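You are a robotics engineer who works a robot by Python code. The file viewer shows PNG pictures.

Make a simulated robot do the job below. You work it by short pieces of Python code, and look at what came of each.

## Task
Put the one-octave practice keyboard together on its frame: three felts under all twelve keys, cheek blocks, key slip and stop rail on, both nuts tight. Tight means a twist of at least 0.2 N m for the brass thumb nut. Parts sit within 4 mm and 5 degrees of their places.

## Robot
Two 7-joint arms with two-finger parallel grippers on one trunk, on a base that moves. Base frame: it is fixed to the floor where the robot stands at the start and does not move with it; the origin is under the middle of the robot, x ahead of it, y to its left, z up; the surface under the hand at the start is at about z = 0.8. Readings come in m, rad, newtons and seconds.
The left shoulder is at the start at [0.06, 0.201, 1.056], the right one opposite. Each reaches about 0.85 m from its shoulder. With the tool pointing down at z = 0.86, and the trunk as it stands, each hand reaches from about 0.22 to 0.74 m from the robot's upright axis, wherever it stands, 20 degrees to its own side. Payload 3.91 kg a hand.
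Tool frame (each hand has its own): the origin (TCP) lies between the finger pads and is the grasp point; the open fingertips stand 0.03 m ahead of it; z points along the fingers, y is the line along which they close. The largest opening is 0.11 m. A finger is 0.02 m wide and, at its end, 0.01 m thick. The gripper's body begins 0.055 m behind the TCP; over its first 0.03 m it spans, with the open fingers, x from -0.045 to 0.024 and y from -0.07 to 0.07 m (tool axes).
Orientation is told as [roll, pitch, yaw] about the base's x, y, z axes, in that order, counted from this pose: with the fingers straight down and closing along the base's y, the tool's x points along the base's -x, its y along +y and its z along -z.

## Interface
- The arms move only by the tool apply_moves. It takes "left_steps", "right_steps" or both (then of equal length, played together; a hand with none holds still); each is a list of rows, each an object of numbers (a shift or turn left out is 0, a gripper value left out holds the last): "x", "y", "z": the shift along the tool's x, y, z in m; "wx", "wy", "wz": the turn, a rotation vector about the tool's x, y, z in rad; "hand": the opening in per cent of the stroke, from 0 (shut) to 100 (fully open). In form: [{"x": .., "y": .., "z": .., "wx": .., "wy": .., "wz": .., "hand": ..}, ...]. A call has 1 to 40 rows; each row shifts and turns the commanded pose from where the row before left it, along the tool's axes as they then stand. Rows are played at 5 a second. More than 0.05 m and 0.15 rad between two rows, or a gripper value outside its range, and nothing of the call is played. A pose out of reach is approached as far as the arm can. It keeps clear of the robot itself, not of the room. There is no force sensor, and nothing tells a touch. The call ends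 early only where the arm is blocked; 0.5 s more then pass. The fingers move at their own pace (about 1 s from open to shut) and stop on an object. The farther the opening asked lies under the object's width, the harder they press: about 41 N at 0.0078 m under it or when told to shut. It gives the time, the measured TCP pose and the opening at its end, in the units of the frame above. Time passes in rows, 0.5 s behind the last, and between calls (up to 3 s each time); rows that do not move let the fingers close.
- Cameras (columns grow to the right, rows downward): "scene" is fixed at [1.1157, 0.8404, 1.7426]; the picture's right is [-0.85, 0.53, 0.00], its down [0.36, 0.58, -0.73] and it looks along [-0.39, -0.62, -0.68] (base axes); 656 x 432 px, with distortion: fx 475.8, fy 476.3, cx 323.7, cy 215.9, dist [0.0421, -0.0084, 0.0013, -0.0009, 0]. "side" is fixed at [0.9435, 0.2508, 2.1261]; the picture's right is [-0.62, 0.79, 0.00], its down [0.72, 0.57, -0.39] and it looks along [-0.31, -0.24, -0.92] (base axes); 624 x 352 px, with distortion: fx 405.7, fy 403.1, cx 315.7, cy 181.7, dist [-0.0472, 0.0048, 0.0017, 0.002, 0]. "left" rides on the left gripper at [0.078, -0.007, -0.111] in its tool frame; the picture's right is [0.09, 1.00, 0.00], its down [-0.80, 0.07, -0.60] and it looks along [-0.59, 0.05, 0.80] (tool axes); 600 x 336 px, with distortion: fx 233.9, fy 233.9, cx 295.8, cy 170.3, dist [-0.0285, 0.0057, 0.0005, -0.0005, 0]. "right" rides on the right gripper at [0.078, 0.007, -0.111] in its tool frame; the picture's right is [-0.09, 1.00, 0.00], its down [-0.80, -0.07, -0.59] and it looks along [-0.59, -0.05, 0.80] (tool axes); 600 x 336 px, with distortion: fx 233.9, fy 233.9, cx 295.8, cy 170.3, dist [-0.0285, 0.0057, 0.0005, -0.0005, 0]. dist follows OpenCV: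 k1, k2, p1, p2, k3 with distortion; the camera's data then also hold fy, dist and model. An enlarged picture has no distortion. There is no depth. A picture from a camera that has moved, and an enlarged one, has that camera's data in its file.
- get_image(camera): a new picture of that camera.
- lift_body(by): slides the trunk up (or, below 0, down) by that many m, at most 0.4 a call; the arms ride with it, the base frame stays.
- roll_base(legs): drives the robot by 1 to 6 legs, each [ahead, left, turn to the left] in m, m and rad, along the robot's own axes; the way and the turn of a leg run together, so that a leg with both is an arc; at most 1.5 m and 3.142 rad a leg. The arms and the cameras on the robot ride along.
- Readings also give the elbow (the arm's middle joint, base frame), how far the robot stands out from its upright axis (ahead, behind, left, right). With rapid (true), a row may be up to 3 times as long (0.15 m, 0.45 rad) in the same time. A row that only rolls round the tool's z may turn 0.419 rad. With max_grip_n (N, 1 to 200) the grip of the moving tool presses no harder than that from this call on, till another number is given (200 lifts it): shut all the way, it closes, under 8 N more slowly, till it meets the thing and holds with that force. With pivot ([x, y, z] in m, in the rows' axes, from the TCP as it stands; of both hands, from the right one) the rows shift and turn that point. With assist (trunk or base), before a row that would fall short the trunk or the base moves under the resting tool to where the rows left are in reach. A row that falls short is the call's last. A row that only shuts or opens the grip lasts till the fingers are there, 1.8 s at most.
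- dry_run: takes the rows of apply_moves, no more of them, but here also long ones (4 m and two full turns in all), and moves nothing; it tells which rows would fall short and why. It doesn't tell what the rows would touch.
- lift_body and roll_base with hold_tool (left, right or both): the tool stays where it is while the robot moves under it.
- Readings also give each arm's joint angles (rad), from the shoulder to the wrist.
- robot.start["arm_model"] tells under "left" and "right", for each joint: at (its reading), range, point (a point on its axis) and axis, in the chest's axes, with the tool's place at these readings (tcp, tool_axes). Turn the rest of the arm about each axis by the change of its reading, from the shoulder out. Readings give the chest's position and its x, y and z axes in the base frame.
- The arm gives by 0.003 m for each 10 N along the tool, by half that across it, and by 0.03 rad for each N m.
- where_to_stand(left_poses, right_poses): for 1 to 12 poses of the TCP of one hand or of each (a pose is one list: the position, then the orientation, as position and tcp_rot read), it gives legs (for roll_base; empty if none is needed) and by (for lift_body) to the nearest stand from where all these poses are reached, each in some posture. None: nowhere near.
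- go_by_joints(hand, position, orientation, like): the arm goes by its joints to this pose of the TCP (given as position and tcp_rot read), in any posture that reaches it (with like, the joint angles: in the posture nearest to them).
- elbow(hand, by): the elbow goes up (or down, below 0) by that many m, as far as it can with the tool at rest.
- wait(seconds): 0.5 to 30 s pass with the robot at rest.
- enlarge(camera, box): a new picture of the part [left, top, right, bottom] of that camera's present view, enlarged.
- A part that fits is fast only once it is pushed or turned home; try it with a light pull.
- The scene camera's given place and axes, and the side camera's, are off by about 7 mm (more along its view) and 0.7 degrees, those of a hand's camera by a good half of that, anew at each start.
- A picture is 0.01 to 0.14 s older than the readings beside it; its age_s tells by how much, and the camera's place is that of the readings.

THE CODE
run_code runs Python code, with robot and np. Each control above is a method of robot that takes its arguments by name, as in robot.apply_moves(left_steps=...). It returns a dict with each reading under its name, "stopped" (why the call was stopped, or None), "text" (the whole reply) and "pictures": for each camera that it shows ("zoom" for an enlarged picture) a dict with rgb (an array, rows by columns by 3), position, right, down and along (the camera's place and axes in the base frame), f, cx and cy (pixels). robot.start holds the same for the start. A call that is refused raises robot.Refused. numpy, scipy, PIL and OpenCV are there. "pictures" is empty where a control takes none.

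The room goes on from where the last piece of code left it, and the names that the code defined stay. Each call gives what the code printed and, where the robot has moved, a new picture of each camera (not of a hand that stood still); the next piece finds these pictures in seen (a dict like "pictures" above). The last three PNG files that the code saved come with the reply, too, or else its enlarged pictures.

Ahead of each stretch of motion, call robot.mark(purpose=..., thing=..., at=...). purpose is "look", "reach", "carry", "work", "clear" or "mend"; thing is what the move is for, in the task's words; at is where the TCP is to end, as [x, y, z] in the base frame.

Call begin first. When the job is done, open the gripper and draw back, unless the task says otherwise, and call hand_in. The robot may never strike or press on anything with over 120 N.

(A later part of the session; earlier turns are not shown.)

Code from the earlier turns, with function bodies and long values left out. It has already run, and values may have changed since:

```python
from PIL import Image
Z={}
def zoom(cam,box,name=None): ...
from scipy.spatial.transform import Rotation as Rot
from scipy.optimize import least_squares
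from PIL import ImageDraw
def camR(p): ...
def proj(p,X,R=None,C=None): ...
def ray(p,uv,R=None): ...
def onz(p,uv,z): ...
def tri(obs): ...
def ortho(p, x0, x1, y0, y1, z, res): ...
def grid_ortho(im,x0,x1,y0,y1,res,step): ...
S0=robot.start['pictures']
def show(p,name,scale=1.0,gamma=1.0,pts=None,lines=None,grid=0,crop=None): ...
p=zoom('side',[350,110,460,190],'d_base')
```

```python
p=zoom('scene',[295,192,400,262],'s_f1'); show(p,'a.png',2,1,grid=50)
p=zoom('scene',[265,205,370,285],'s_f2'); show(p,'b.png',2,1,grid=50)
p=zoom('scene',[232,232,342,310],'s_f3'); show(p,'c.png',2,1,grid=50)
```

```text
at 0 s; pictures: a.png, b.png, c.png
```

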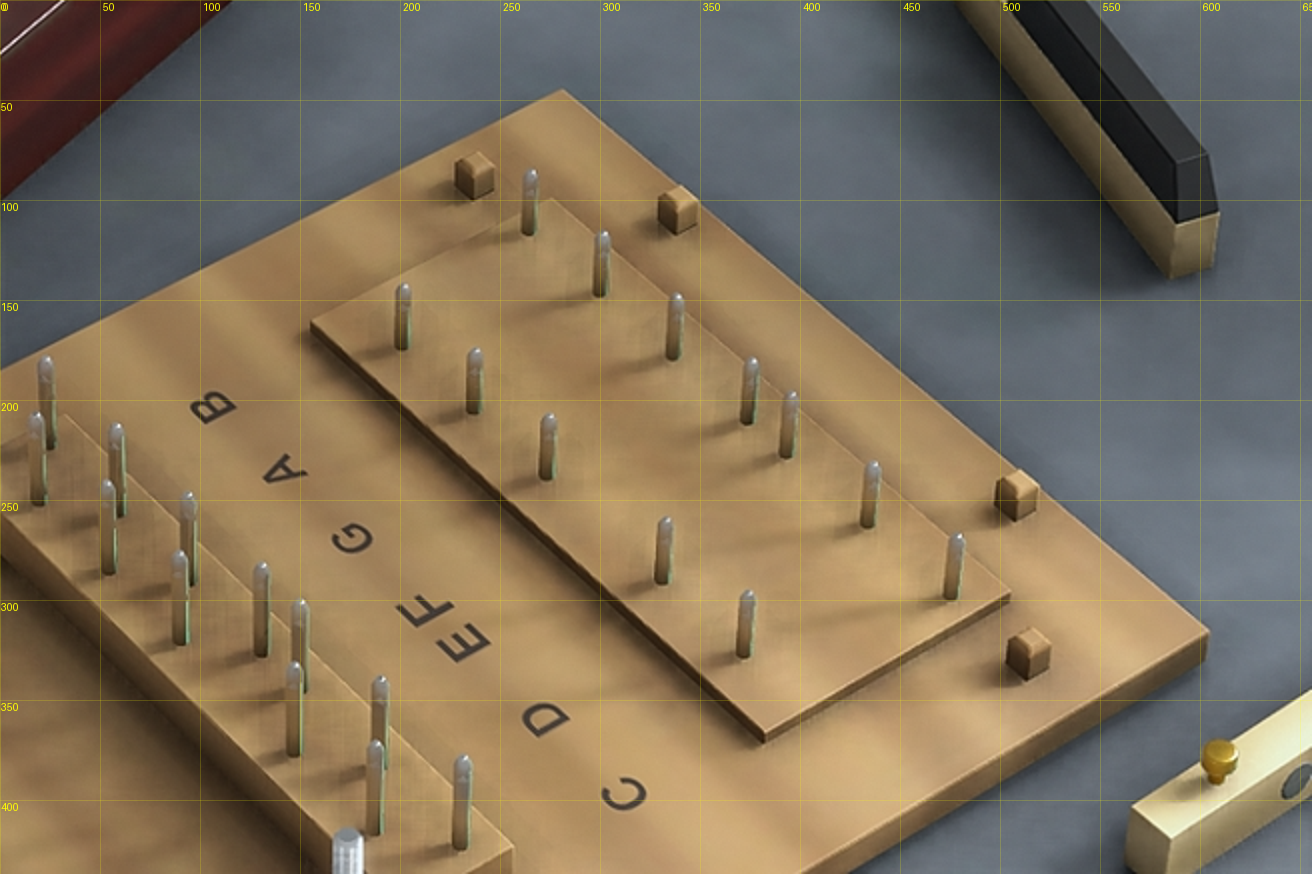

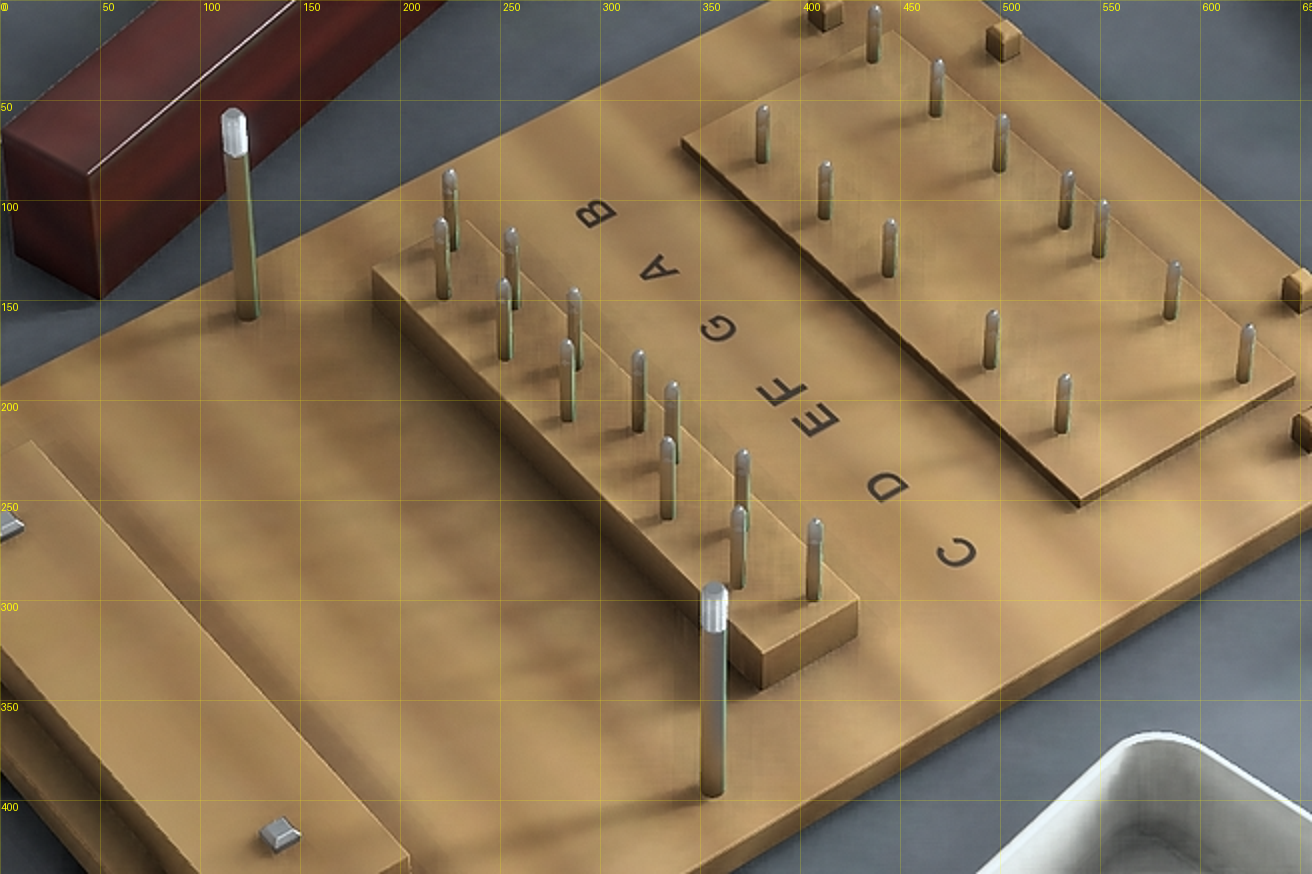

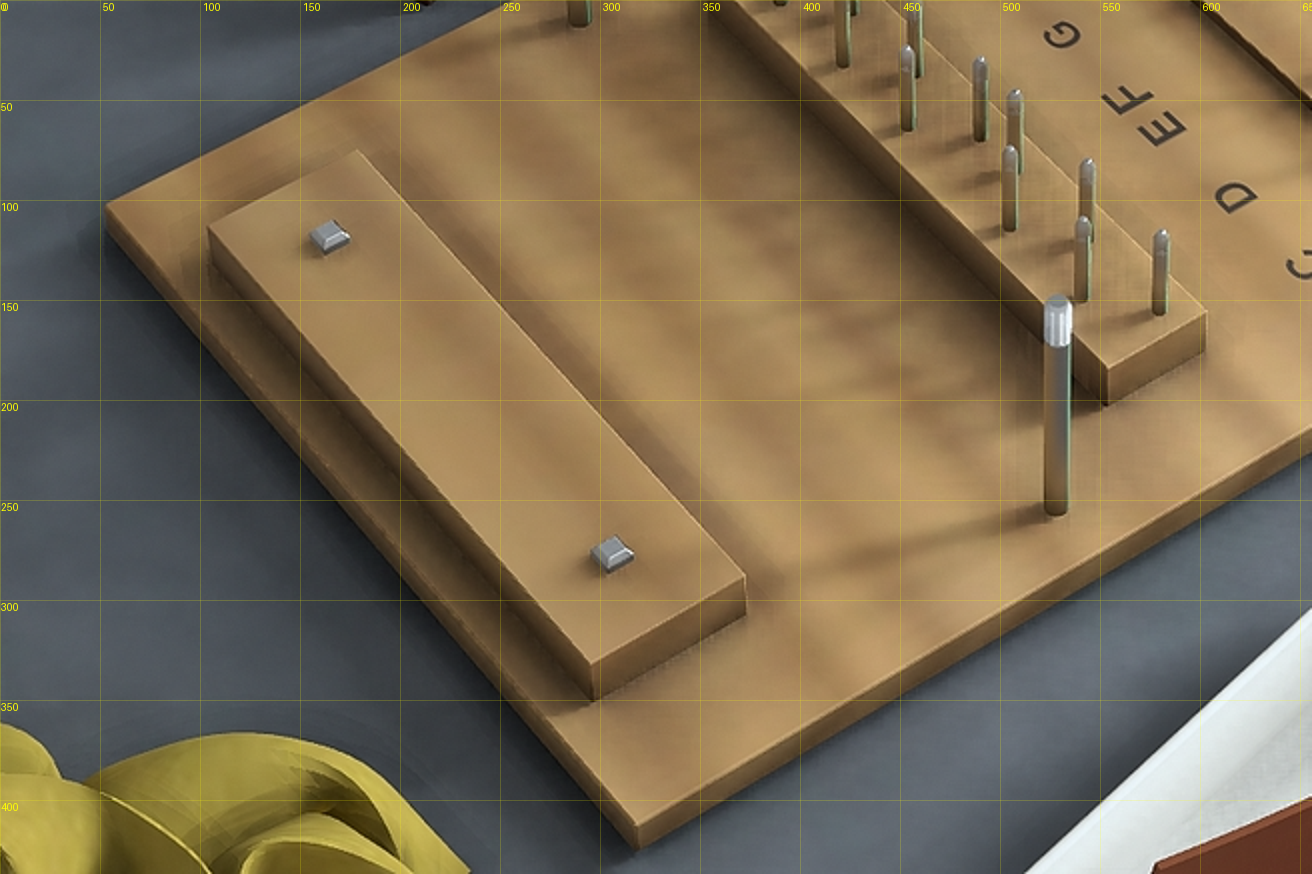

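```python
p=zoom('left',[185,82,325,160],'l_f1'); show(p,'a.png',2,1,grid=50)
p=zoom('left',[205,135,320,200],'l_f2'); show(p,'b.png',2,1,grid=50)
p=zoom('side',[285,186,400,272],'d_f1'); show(p,'c.png',2,1,grid=50)
```

```text
at 0 s; pictures: a.png, b.png, c.png
```

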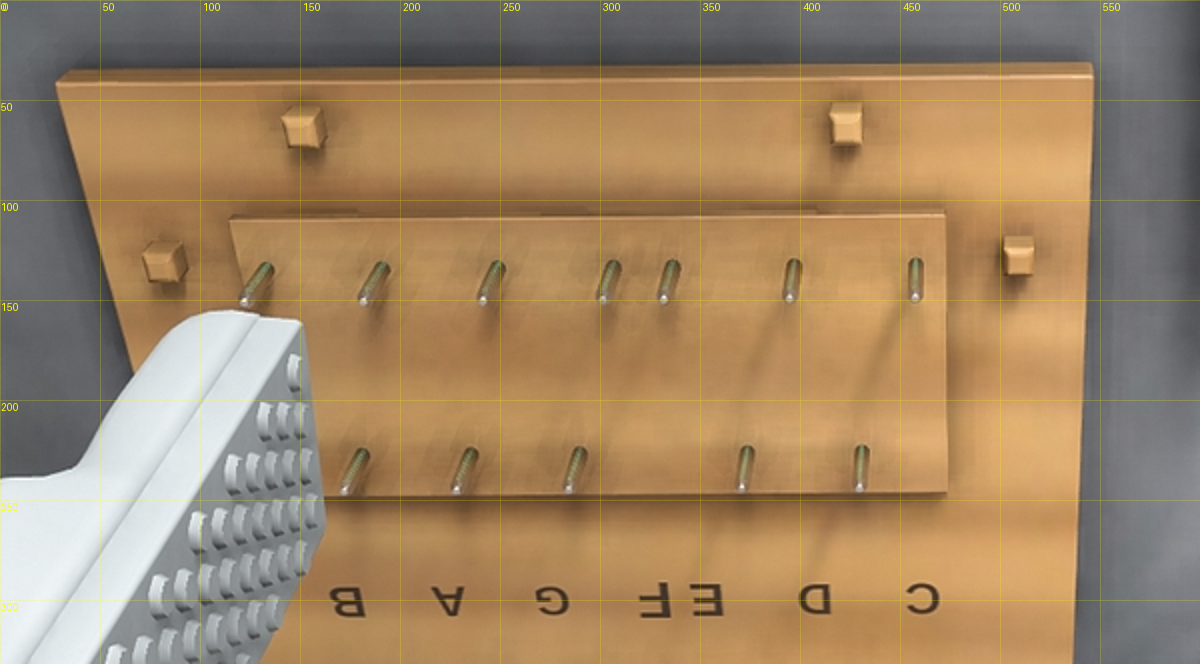

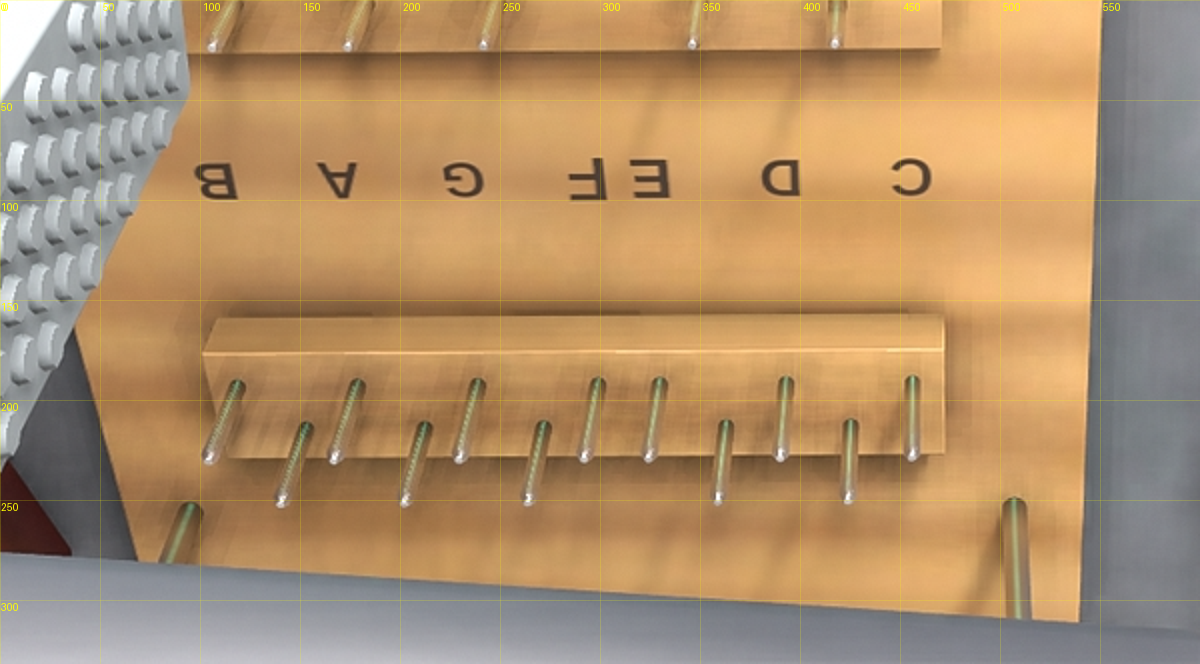

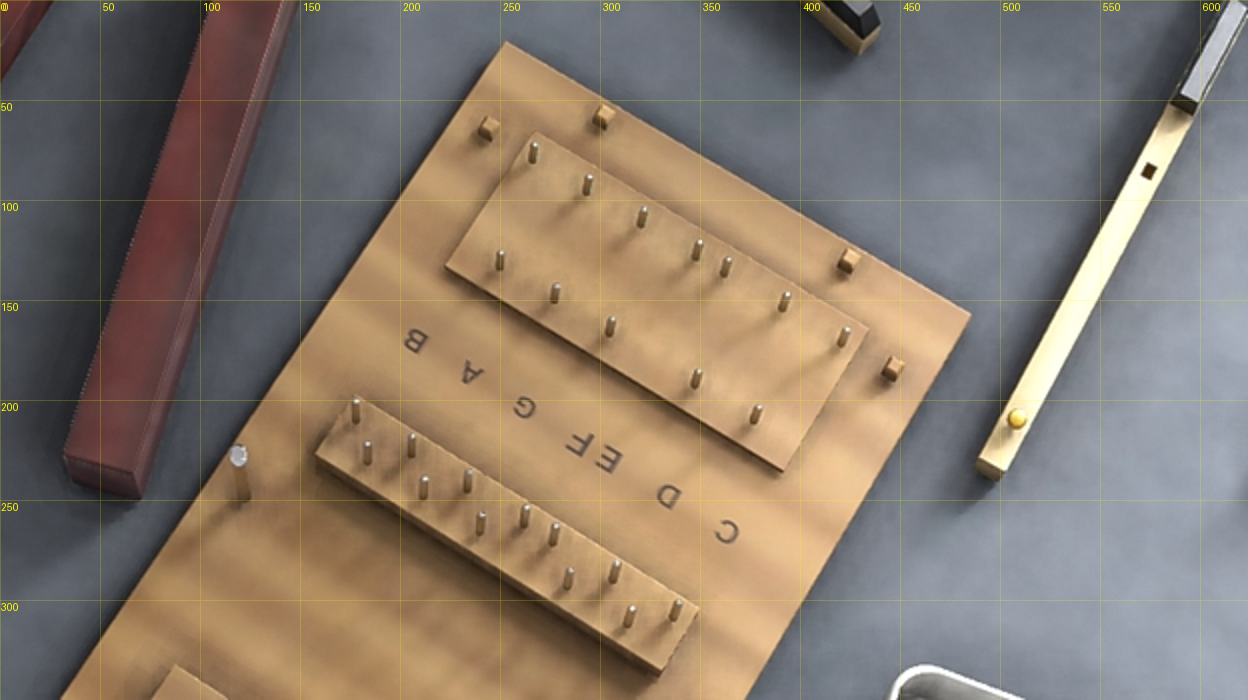

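```python
def D2(q,s=2): return (np.asarray(q,float)+0.5)/s-0.5
names='C C# D D# E F F# G G# A A# B'.split()
WH=[0,2,4,5,7,9,11]; BL=[1,3,6,8,10]
F0=dict(L=.355,W=.115,T=.010,f0=.028,f1=.095,fw=.082,fh=.003,b0=.165,b1=.195,bw=.082,bh=.012,k0=.295,k1=.34,kw=.082,kh=.012,
        pitch=.0137,uw=.035,ub=.087,pw=.172,pb=.186,fp=.018,bp=.025,su=.225,sv=.1,sh=.06,ku=.32,kv=.06,cu=.037,cv=.1,ch=.008,lu=.01,lv=.06)
def fpts(F):
    P={}; T=F['T']
    def box(n,u0,u1,w,z0,z1):
        for a,u in (('f',u0),('r',u1)):
            for b,v in (('l',w),('r',-w)):
                P[n+a+b+'t']=[u,v,z1]; P[n+a+b+'b']=[u,v,z0]
    box('B',0,F['L'],F['W'],0,T); box('F',F['f0'],F['f1'],F['fw'],T,T+F['fh']); box('M',F['b0'],F['b1'],F['bw'],T,T+F['bh']); box('K',F['k0'],F['k1'],F['kw'],T,T+F['kh'])
    for i,n in enumerate(names):
        v=(5.5-i)*F['pitch']; w=i in WH
        u=F['uw'] if w else F['ub']; P['f'+n+'t']=[u,v,T+F['fh']+F['fp']]; P['f'+n+'b']=[u,v,T+F['fh']]
        u=F['pw'] if w else F['pb']; P['m'+n+'t']=[u,v,T+F['bh']+F['bp']]; P['m'+n+'b']=[u,v,T+F['bh']]
    for b,s in (('l',1),('r',-1)):
        P['S'+b+'t']=[F['su'],s*F['sv'],T+F['sh']]; P['S'+b+'b']=[F['su'],s*F['sv'],T]
        P['Kp'+b]=[F['ku'],s*F['kv'],T+F['kh']+0.004]
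        P['Cp'+b]=[F['cu'],s*F['cv'],T+F['ch']]; P['Lp'+b]=[F['lu'],s*F['lv'],T+F['ch']]
    return P
clicks={
's_f1':{'Bfrt':(562,90),'Bflt':(1209,631),'Bflb':(1206,660),'Ffrt':(551,198),'Frrt':(311,321),'Frlt':(764,735),'Fflt':(1011,594),'Frlb':(764,744),
 'fBt':(531,177),'fAt':(603,239),'fGt':(677,300),'fFt':(752,365),'fEt':(791,399),'fDt':(873,469),'fCt':(958,541),'fA#t':(404,291),'fG#t':(476,356),'fF#t':(549,421),'fD#t':(667,525),'fC#t':(748,598),
 'fBb':(529,231),'fAb':(601,292),'fGb':(674,355),'fFb':(749,419),'fEb':(787,453),'fDb':(869,523),'fCb':(953,595),'fA#b':(402,345),'fG#b':(474,409),'fF#b':(547,475),'fD#b':(664,579),'fC#b':(745,653),
 'Cpr':(476,161),'Cpl':(1030,637),'Lpr':(679,194),'Lpl':(1018,479),'mCt':(463,764),'mCb':(461,845),'mBt':(46,364),'Mflt':(513,846)},
's_f2':{'Mrrt':(372,269),'Mrlt':(762,653),'Mrlb':(761,690),'Mflt':(859,598),'Mflb':(857,636),'Mfrt':(467,220),
 'mBt':(449,177),'mAt':(511,234),'mGt':(574,295),'mFt':(639,357),'mEt':(672,389),'mDt':(742,457),'mCt':(816,526),'mA#t':(441,224),'mG#t':(504,285),'mF#t':(567,346),'mD#t':(668,443),'mC#t':(739,513),
 'mCb':(814,596),'mC#b':(738,584),'mD#b':(668,515),'mF#b':(568,417),'mG#b':(505,356),'mA#b':(444,295),
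 'Srt':(233,116),'Srb':(247,314),'Slt':(714,590),'Slb':(713,789),'Kflt':(409,856),'Kfrt':(31,440)},
's_f3':{'Brrt':(106,205),'Brlt':(638,826),'Brlb':(639,851),'Krrt':(208,228),'Kfrt':(358,150),'Kflt':(745,576),'Kflb':(746,614),'Krlt':(591,664),'Krlb':(594,703),'Kpr':(329,231),'Kpl':(612,548),'Slt':(1058,302),'Slb':(1056,509)},
'l_f1':{'Bfrt':(56,84),'Bfrb':(69,70),'Bflt':(1094,77),'Bflb':(1091,62),'Ffrt':(229,219),'Fflt':(945,214),'Frlt':(948,492),
 'fBt':(245,301),'fAt':(364,299),'fGt':(483,299),'fFt':(603,298),'fEt':(663,298),'fDt':(790,297),'fCt':(916,296),'fA#t':(346,489),'fG#t':(457,488),'fF#t':(569,487),'fD#t':(743,486),'fC#t':(861,485),
 'fBb':(267,266),'fAb':(383,266),'fGb':(499,265),'fFb':(614,264),'fEb':(673,264),'fDb':(794,263),'fCb':(916,262),'Cpr':(158,270),'Cpl':(1019,264),'Lpr':(300,135),'Lpl':(847,131)},
'l_f2':{'Mfrt':(203,353),'Mflt':(945,350),'Mflb':(943,314),'Mfrb':(217,318),'Mrlt':(946,454),'mBt':(209,458),'mAt':(334,457),'mGt':(459,456),'mFt':(584,455),'mEt':(649,455),'mDt':(780,454),'mCt':(912,454),
 'mA#t':(281,502),'mG#t':(405,501),'mF#t':(528,500),'mD#t':(718,498),'mC#t':(848,498),'mBb':(238,384),'mCb':(912,380),'mC#b':(851,423),'mA#b':(307,426),'Srb':(192,510),'Slb':(1014,504)},
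'd_f1':{'Bfrt':(506,41),'Bflt':(971,314),'Frrt':(445,265),'Frlt':(782,470),'Fflt':(869,327),'Mrrt':(316,453),'Mrlt':(660,669),'Mflt':(699,608),'Srt':(238,455),'Kfrt':(175,664),
 'fBt':(534,146),'fCt':(846,331),'mBt':(355,401),'mCt':(678,602)}}
CAMOF={'s':'scene','d':'side','l':'left','r':'right'}
def T4(x,y,z,yaw=0,R=None):
    T=np.eye(4); T[:3,:3]=Rot.from_euler('z',yaw).as_matrix() if R is None else R; T[:3,3]=[x,y,z]; return T
def ap(T,P): P=np.asarray(P,float); return P@T[:3,:3].T+T[:3,3]
def corr(p,d):
    # d: 3 rot (camera axes), 3 shift (camera axes)
    R=camR(p); R2=Rot.from_rotvec(d[:3]).as_matrix().T@R; q=dict(p)
    q['position']=np.asarray(p['position'])+R.T@d[3:]; q['right'],q['down'],q['along']=R2; return q
keysF=list(F0)
def unpack(x):
    F=dict(zip(keysF,x[:len(keysF)])); pose=x[len(keysF):len(keysF)+4]; d=x[len(keysF)+4:].reshape(3,6)
    return F,pose,dict(zip(['scene','side','left'],d))
def res(x):
    F,pose,d=unpack(x); P=fpts(F); T=T4(*pose); out=[]
    for im,c in clicks.items():
        q=corr(Z[im],d[CAMOF[im[0]]])
        out.append((proj(q,ap(T,[P[k] for k in c]))-D2(list(c.values()))).ravel()/0.6)
    for c,(a,b) in {'scene':(.007,.005),'side':(.007,.005),'left':(.004,.0025)}.items():
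        out.append(d[c][:3]/a); out.append(d[c][3:]/b)
    return np.concatenate(out)
x0=np.r_[[F0[k] for k in keysF],[0.487,0.07,0.8,0.09],np.zeros(18)]
s=least_squares(res,x0,loss='soft_l1',x_scale=0.001)
F,fpose,DC=unpack(s.x)
print({k:round(v*1000,1) for k,v in F.items()}); print(fpose,DC); r_=res(s.x); print('rms px',r_.std()*0.6,np.abs(r_).max()*.6)
cov=np.linalg.inv(s.jac.T@s.jac); print(np.sqrt(np.diag(cov))[len(keysF):len(keysF)+4])
```

```text
{'L': np.float64(351.9), 'W': np.float64(114.5), 'T': np.float64(9.5), 'f0': np.float64(29.4), 'f1': np.float64(100.6), 'fw': np.float64(81.6), 'fh': np.float64(4.4), 'b0': np.float64(170.1), 'b1': np.float64(199.1), 'bw': np.float64(81.5), 'bh': np.float64(14.1), 'k0': np.float64(300.2), 'k1': np.float64(341.3), 'kw': np.float64(81.5), 'kh': np.float64(13.6), 'pitch': np.float64(13.6), 'uw': np.float64(41.3), 'ub': np.float64(89.2), 'pw': np.float64(178.6), 'pb': np.float64(190.7), 'fp': np.float64(17.6), 'bp': np.float64(25.9), 'su': np.float64(226.3), 'sv': np.float64(98.2), 'sh': np.float64(69.1), 'ku': np.float64(321.0), 'kv': np.float64(59.9), 'cu': np.float64(39.4), 'cv': np.float64(98.2), 'ch': np.float64(8.9), 'lu': np.float64(8.6), 'lv': np.float64(59.9)}
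[0.4855 0.0647 0.7977 0.093 ] {'scene': array([ 0.0019,  0.0025, -0.0028,  0.0034,  0.0029, -0.0138]), 'side': array([ 0.0019, -0.0023,  0.0034,  0.0002, -0.0038,  0.0091]), 'left': array([ 0.0022, -0.008 , -0.0009, -0.001 ,  0.0009,  0.0002])}
rms px 0.8980908043515182 3.1126472424010676
[0.0027 0.0028 0.0051 0.0033]
at 0 s; pictures: none, as the robot has not moved
```

```python
p=zoom('scene',[425,255,555,365],'s_E'); show(p,'a.png',2,1.3,grid=50)
p=zoom('scene',[378,205,463,270],'s_k1'); show(p,'b.png',2,1,grid=50)
p=zoom('scene',[320,125,405,220],'s_G'); show(p,'c.png',2,0.8,grid=50)
```

```text
at 0 s; pictures: a.png, b.png, c.png
```

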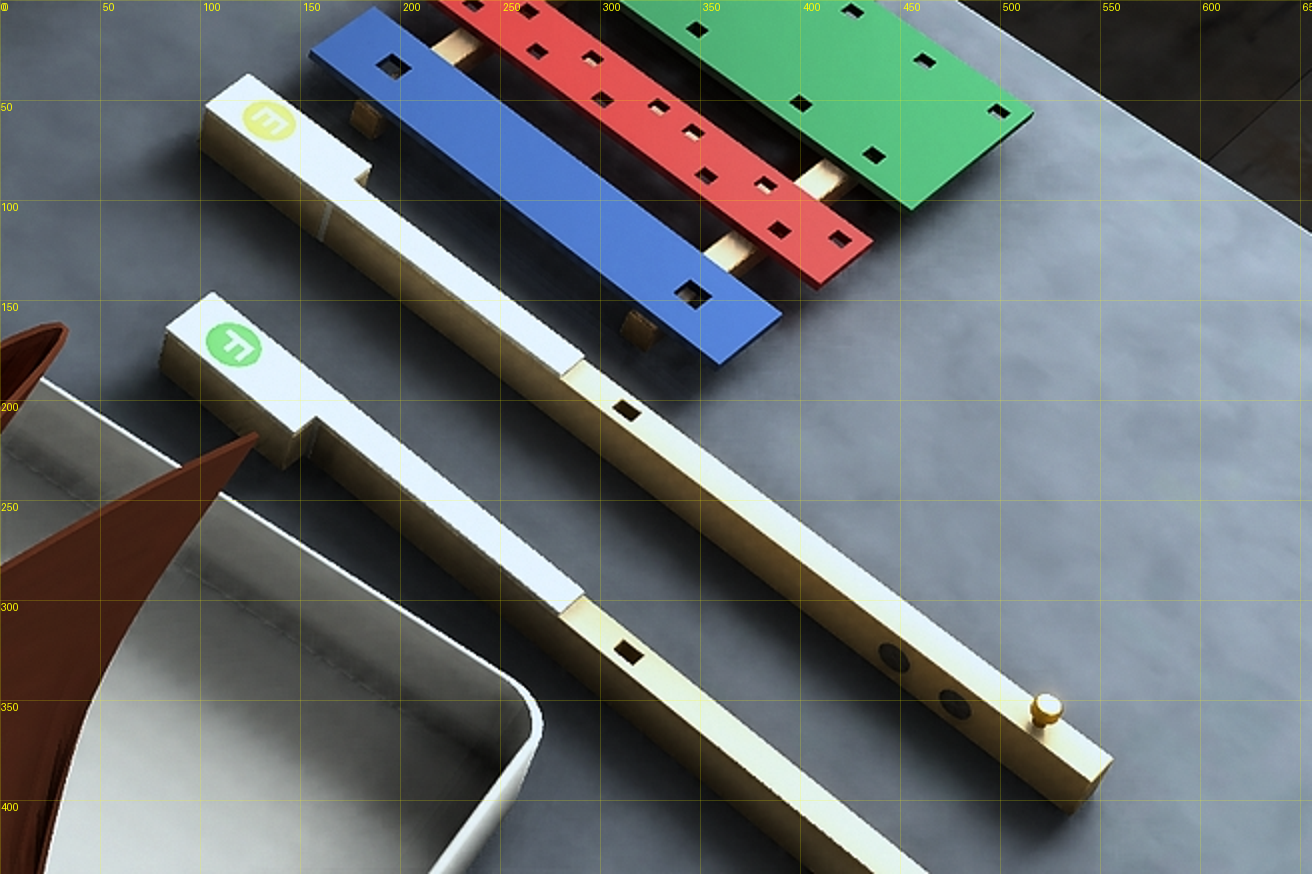

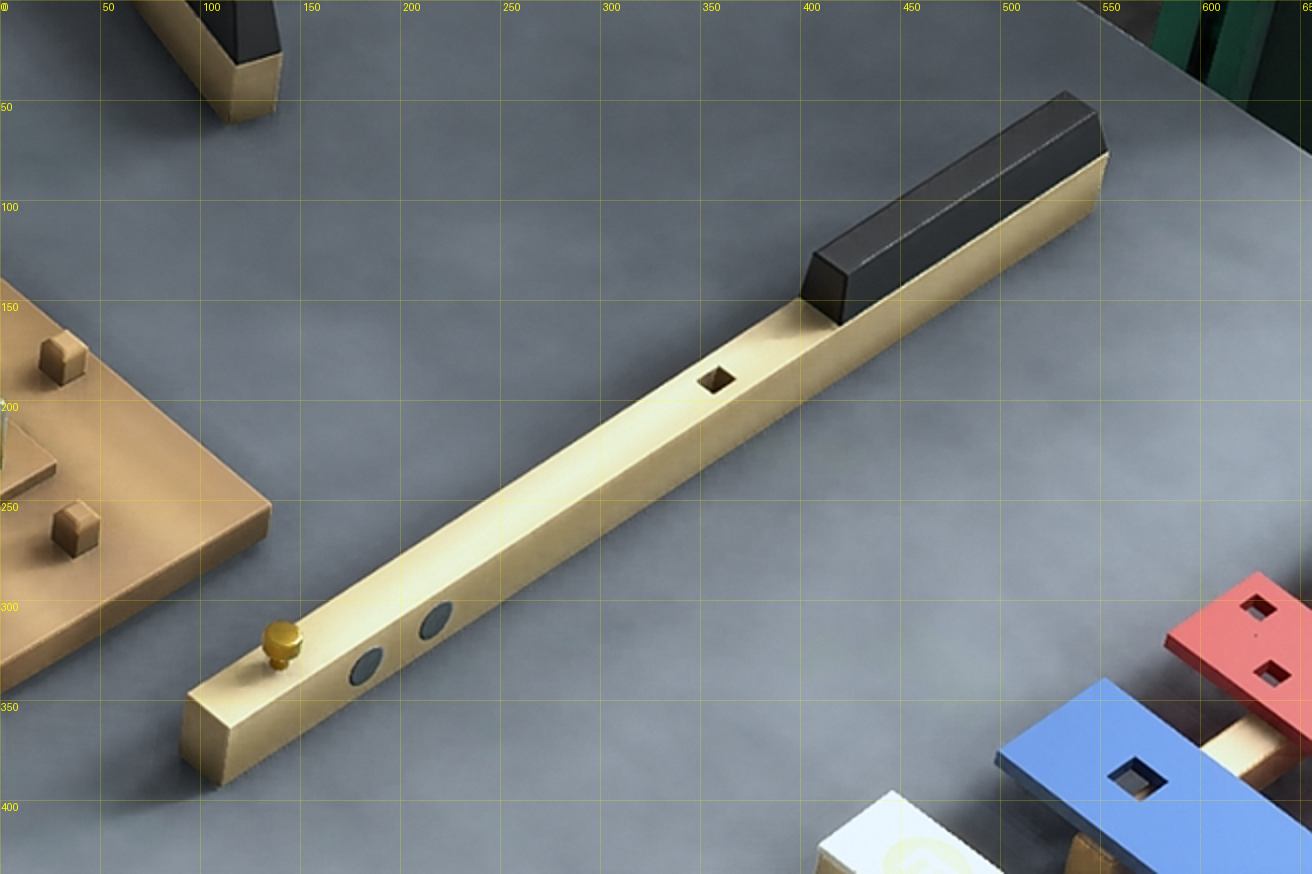

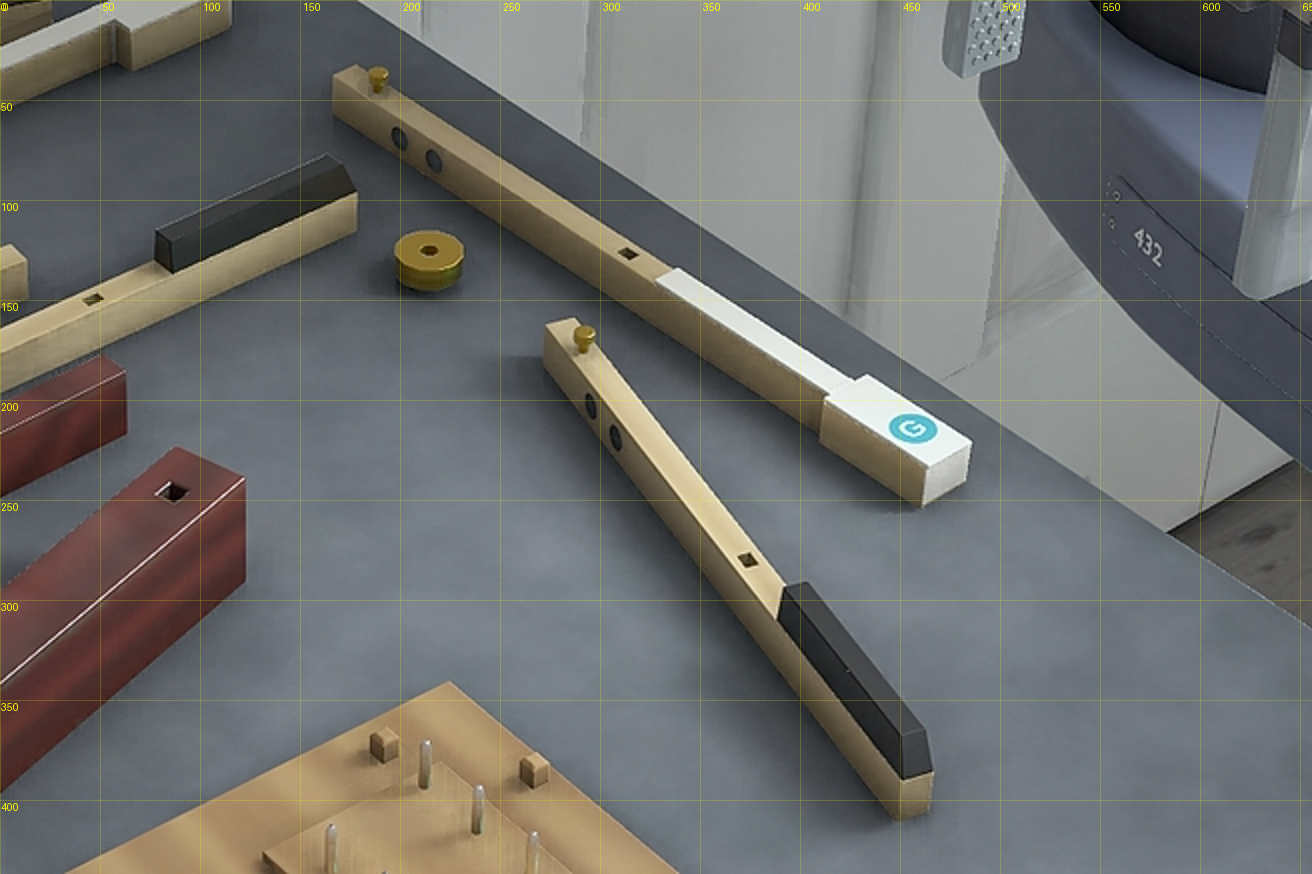

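```python
p=zoom('scene',[440,230,545,305],'s_fe'); show(p,'a.png',2,1,grid=50)
p=zoom('side',[420,188,510,258],'d_fe'); show(p,'b.png',2,1,grid=50)
p=zoom('scene',[245,155,335,235],'s_ch'); show(p,'c.png',2,0.7,grid=50)
```

```text
at 0 s; pictures: a.png, b.png, c.png
```

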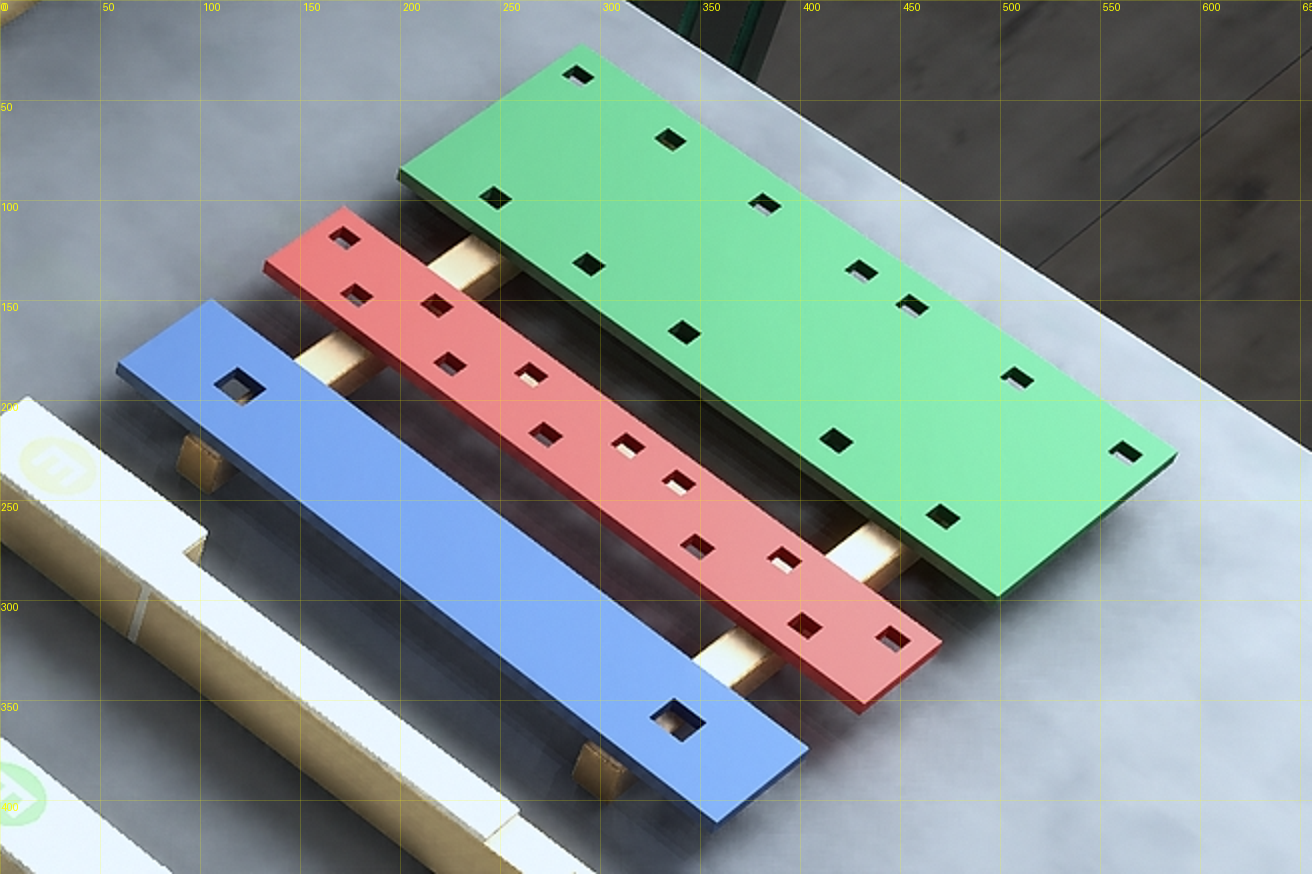

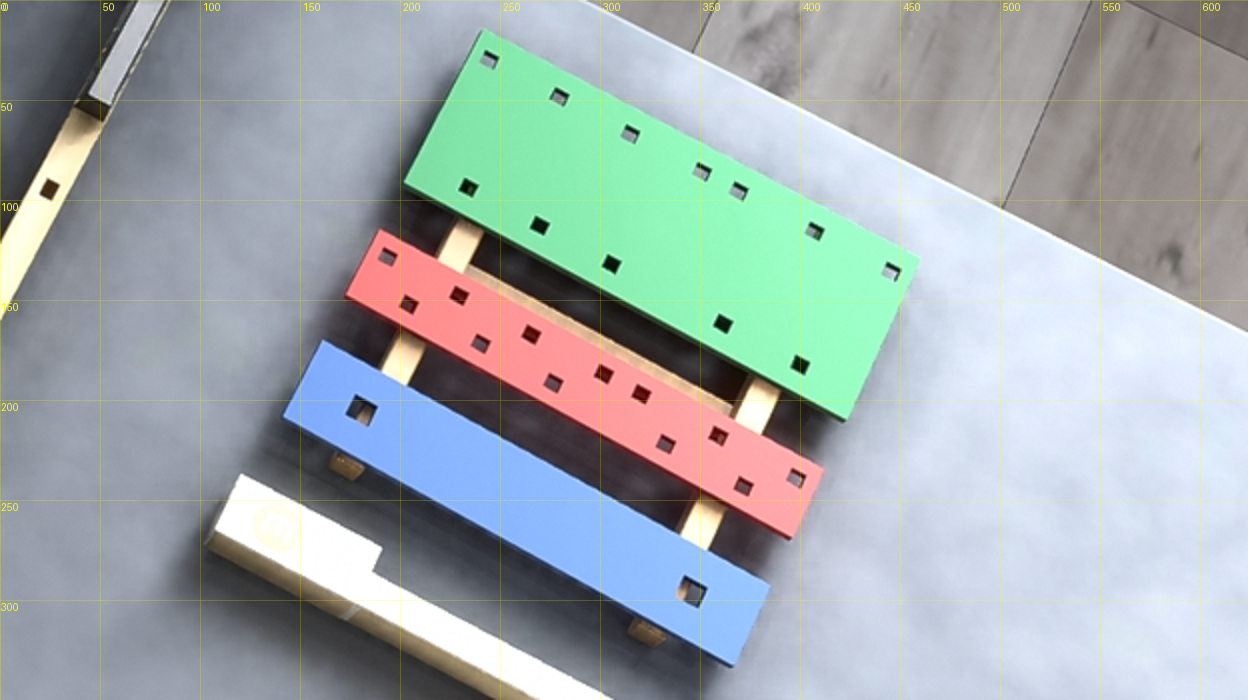

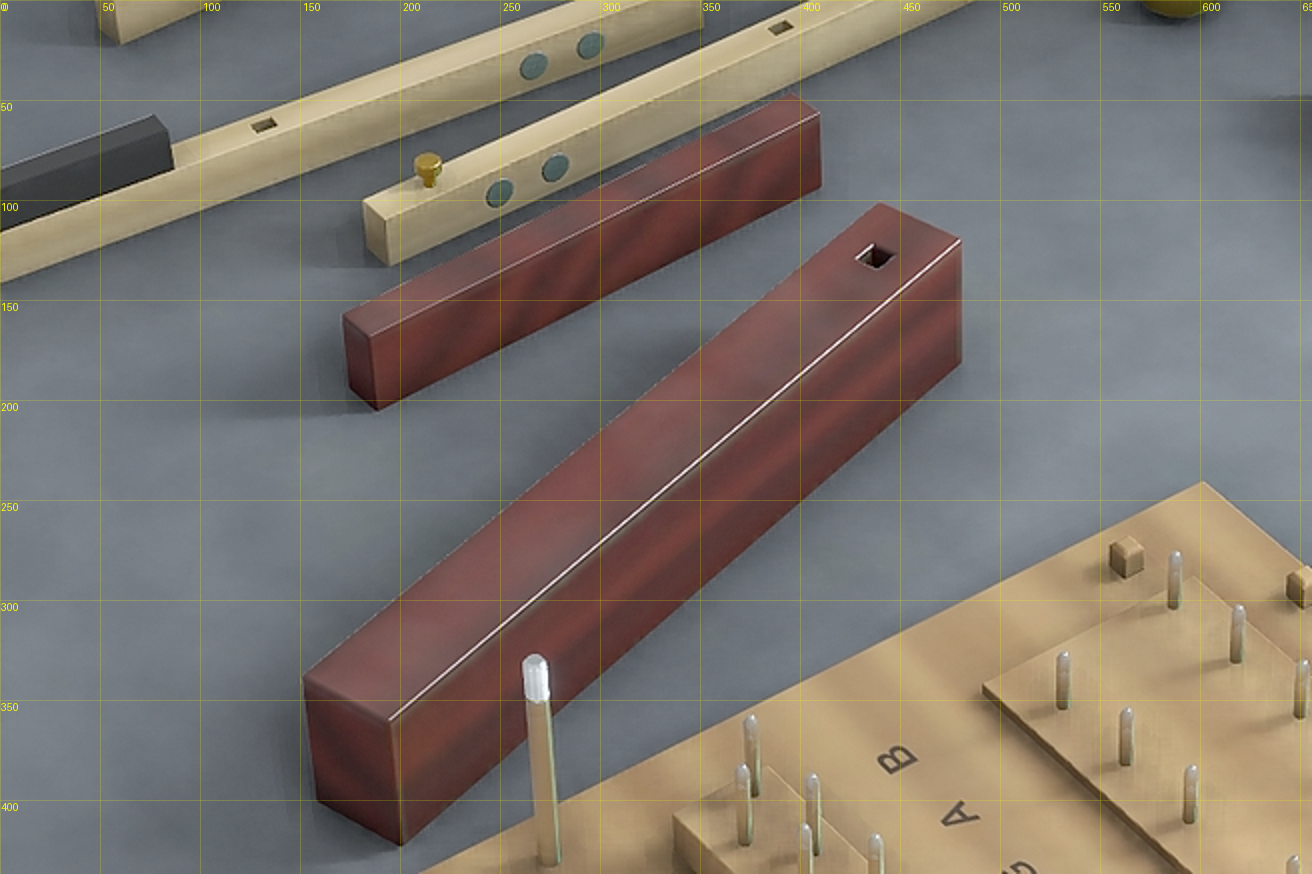

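```python
for k in Z: Z[k]['cam']=CAMOF[k[0]]
DC['right']=np.zeros(6)
def CC(p): return corr(p,DC[p['cam']])
zt=fpose[2]
def height(p,top,bot,z0):
    B=onz(p,D2(bot),z0)[0]
    hs=np.arange(0,0.08,0.0001); e=[np.linalg.norm(proj(p,B+[0,0,h])[0]-D2(top)) for h in hs]
    return hs[np.argmin(e)],min(e)
def loc(p,pts,z,o,a):
    P=onz(p,D2(pts),z); O=onz(p,D2(o),z)[0]; A=onz(p,D2(a),z)[0]; u=(A-O)/np.linalg.norm(A-O); v=np.cross([0,0,1],u)
    return np.round(np.stack([(P-O)@u,(P-O)@v],1)*1000,1),O,np.arctan2(u[1],u[0])
p=CC(Z['s_E']); print('E h tail',height(p,(1091,782),(1073,815),zt),'front',height(p,(205,105),(196,150),zt))
print(loc(p,[(205,105),(249,73),(371,165),(356,180),(561,374),(584,356)],zt+0.020,(626,408),(1102,768.5)))
print(loc(p,[(611,411),(626,399),(642,409),(627,421),(1091,782),(1113,759)],zt+0.018,(626,410),(1102,770.5)))
p=CC(Z['s_k1']); print('k h',height(p,(230,726),(222,787),zt),height(p,(1109,152),(1091,212),zt),height(p,(849,275),(840,325),zt+0.018))
print(loc(p,[(188,692),(230,726),(799,296),(840,325),(1109,152),(697,380),(718,366),(736,379),(716,394),(279,664)],zt+0.018,(716,380),(209,709)))
print(onz(p,D2([(815,253),(849,275),(1066,91),(1097,112)]),zt+0.0315))
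p=CC(Z['s_ch']); print('cheek',height(p,(391,720),(402,846),zt),height(p,(961,240),(962,362),zt),'slip',height(p,(370,335),(378,411),zt),height(p,(820,113),(822,187),zt))
print(loc(p,[(303,677),(391,720),(961,240),(880,203),(856,258),(873,244),(895,255),(878,268)],zt+0.046,(875,256),(347,698.5)))
print(loc(p,[(342,315),(370,335),(820,113),(793,94)],zt+0.030,(356,325),(806.5,103.5)))
ps=CC(Z['s_fe']); pd=CC(Z['d_fe'])
for a,b in [((583,44),(482,29)),((1178,454),(919,259)),((999,596),(848,418)),((399,170),(405,180)),((344,206),(380,228)),((942,642),(824,468)),((864,704),(792,537)),((266,260),(346,292)),((211,298),(322,339)),((808,747),(770,584)),((719,820),(734,665)),((119,361),(284,413))]:
    print(tri([(ps,D2(a)),(pd,D2(b))]))
```

```text
E h tail (np.float64(0.016800000000000002), np.float64(0.6026234562359513)) front (np.float64(0.022000000000000002), np.float64(0.896044352421167))
(array([[-159.9,   -5.2],
       [-159.9,   16.4],
       [-109.5,   16.2],
       [-108.6,    7.6],
       [ -20.2,   -4.7],
       [ -19.9,    6.2]]), array([0.4216, 0.4711, 0.8177]), np.float64(1.7087683665360107))
(array([[ -2.7,  -3.8],
       [ -2.5,   3.4],
       [  2.9,   4. ],
       [  2.6,  -3.1],
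       [158.8,  -5.6],
       [158.8,   5.6]]), array([0.4206, 0.4708, 0.8157]), np.float64(1.7090691176190491))
k h (np.float64(0.0179), np.float64(0.3826203702071042)) (np.float64(0.0179), np.float64(1.2215315788612513)) (np.float64(0.0143), np.float64(1.1018550921405164))
(array([[ 146.1,   -5.8],
       [ 146. ,    5.8],
       [ -32.2,   -6.1],
       [ -32.4,    5.1],
       [-117.8,    5.6],
       [   3.1,   -2.5],
       [  -3.4,   -2.5],
       [  -3.4,    2.4],
       [   3.1,    2.8],
       [ 126.9,    0.1]]), array([0.3805, 0.2051, 0.8157]), np.float64(0.12211400764376883))
[[0.349  0.1966 0.8292]
 [0.3474 0.2053 0.8292]
 [0.2698 0.1867 0.8292]
 [0.2688 0.1951 0.8292]]
cheek (np.float64(0.0448), np.float64(1.3615599382866128)) (np.float64(0.0444), np.float64(0.14995249668813146)) slip (np.float64(0.027800000000000002), np.float64(0.04537345732828773)) (np.float64(0.0274), np.float64(0.06386721948809962))
(array([[224.1, -14.4],
       [223.1,  14.3],
       [-20. ,  15.2],
       [-20.2, -13.4],
       [  3.8,  -3.8],
       [ -4. ,  -3.7],
       [ -3.6,   4.3],
       [  3.8,   3.9]]), array([ 0.545 , -0.1426,  0.8437]), np.float64(0.39135288898150766))
(array([[ -0.5,   6.2],
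       [  0.5,  -6.2],
       [161.3,  -6.2],
       [161. ,   6.2]]), array([ 0.6746, -0.2097,  0.8277]), np.float64(-2.996297086881493))
(array([0.2328, 0.2911, 0.81  ]), [np.float64(0.0003091283879300642), np.float64(0.0003091283879300069)])
(array([0.2149, 0.4533, 0.8094]), [np.float64(0.0001647163239432955), np.float64(0.0001647163239432791)])
(array([0.2814, 0.4608, 0.8106]), [np.float64(0.00021824541754643812), np.float64(0.00021824541754638958)])
(array([0.299 , 0.2984, 0.8096]), [np.float64(0.0005709252333751164), np.float64(0.0005709252333750871)])
(array([0.3197, 0.3007, 0.8108]), [np.float64(0.00018669741423415532), np.float64(0.00018669741423424444)])
(array([0.3017, 0.4629, 0.8102]), [np.float64(0.0001356266834596727), np.float64(0.00013562668345978336)])
(array([0.3295, 0.4659, 0.8106]), [np.float64(8.667663988575345e-06), np.float64(8.667663988762175e-06)])
(array([0.3467, 0.3035, 0.8103]), [np.float64(0.00023079596367516937), np.float64(0.00023079596367503504)])
(array([0.3663, 0.3059, 0.8107]), [np.float64(6.956349556060718e-05), np.float64(6.956349556054373e-05)])
(array([0.3484, 0.4678, 0.8108]), [np.float64(0.0001539105304797466), np.float64(0.00015391053047986993)])
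(array([0.3799, 0.4717, 0.8117]), [np.float64(0.0001549578829555284), np.float64(0.0001549578829555279)])
(array([0.3969, 0.3092, 0.8105]), [np.float64(0.00039587664891529994), np.float64(0.0003958766489153449)])
at 0 s; pictures: none, as the robot has not moved
```

```python
for yc in [-0.3,-0.15,0.0,0.3]:
    prev=None
    for x in np.arange(0.78,1.12,0.03):
        r=robot.where_to_stand(right_poses=[[x,yc-0.2,1.0,0,0,0]],left_poses=[[x,yc+0.2,1.0,0,0,0]])
        o=(r.get('legs'),r.get('by'))
        if o!=prev: print(yc,round(x,2),o)
        prev=o
        if o[0] is None: break
p=zoom('scene',[0,290,200,420],'s_wall'); p['cam']='scene'; show(p,'a.png',2,0.6,grid=50)
p=zoom('scene',[110,245,200,375],'s_leg'); p['cam']='scene'; show(p,'b.png',2,0.45,grid=50)
p=zoom('side',[220,0,350,120],'d_door'); p['cam']='side'; show(p,'c.png',2,0.8,grid=50)
```

```text
-0.3 0.78 ([[0.225, -0.225, 0.0]], -0.2)
-0.3 0.81 (None, None)
-0.15 0.78 ([[0.225, -0.15, 0.0]], -0.2)
-0.15 0.81 (None, None)
0.0 0.78 ([[0.225, -0.075, 0.0]], -0.2)
0.0 0.81 (None, None)
0.3 0.78 (None, None)
at 0 s; pictures: scene, side, a.png, b.png, c.png
```

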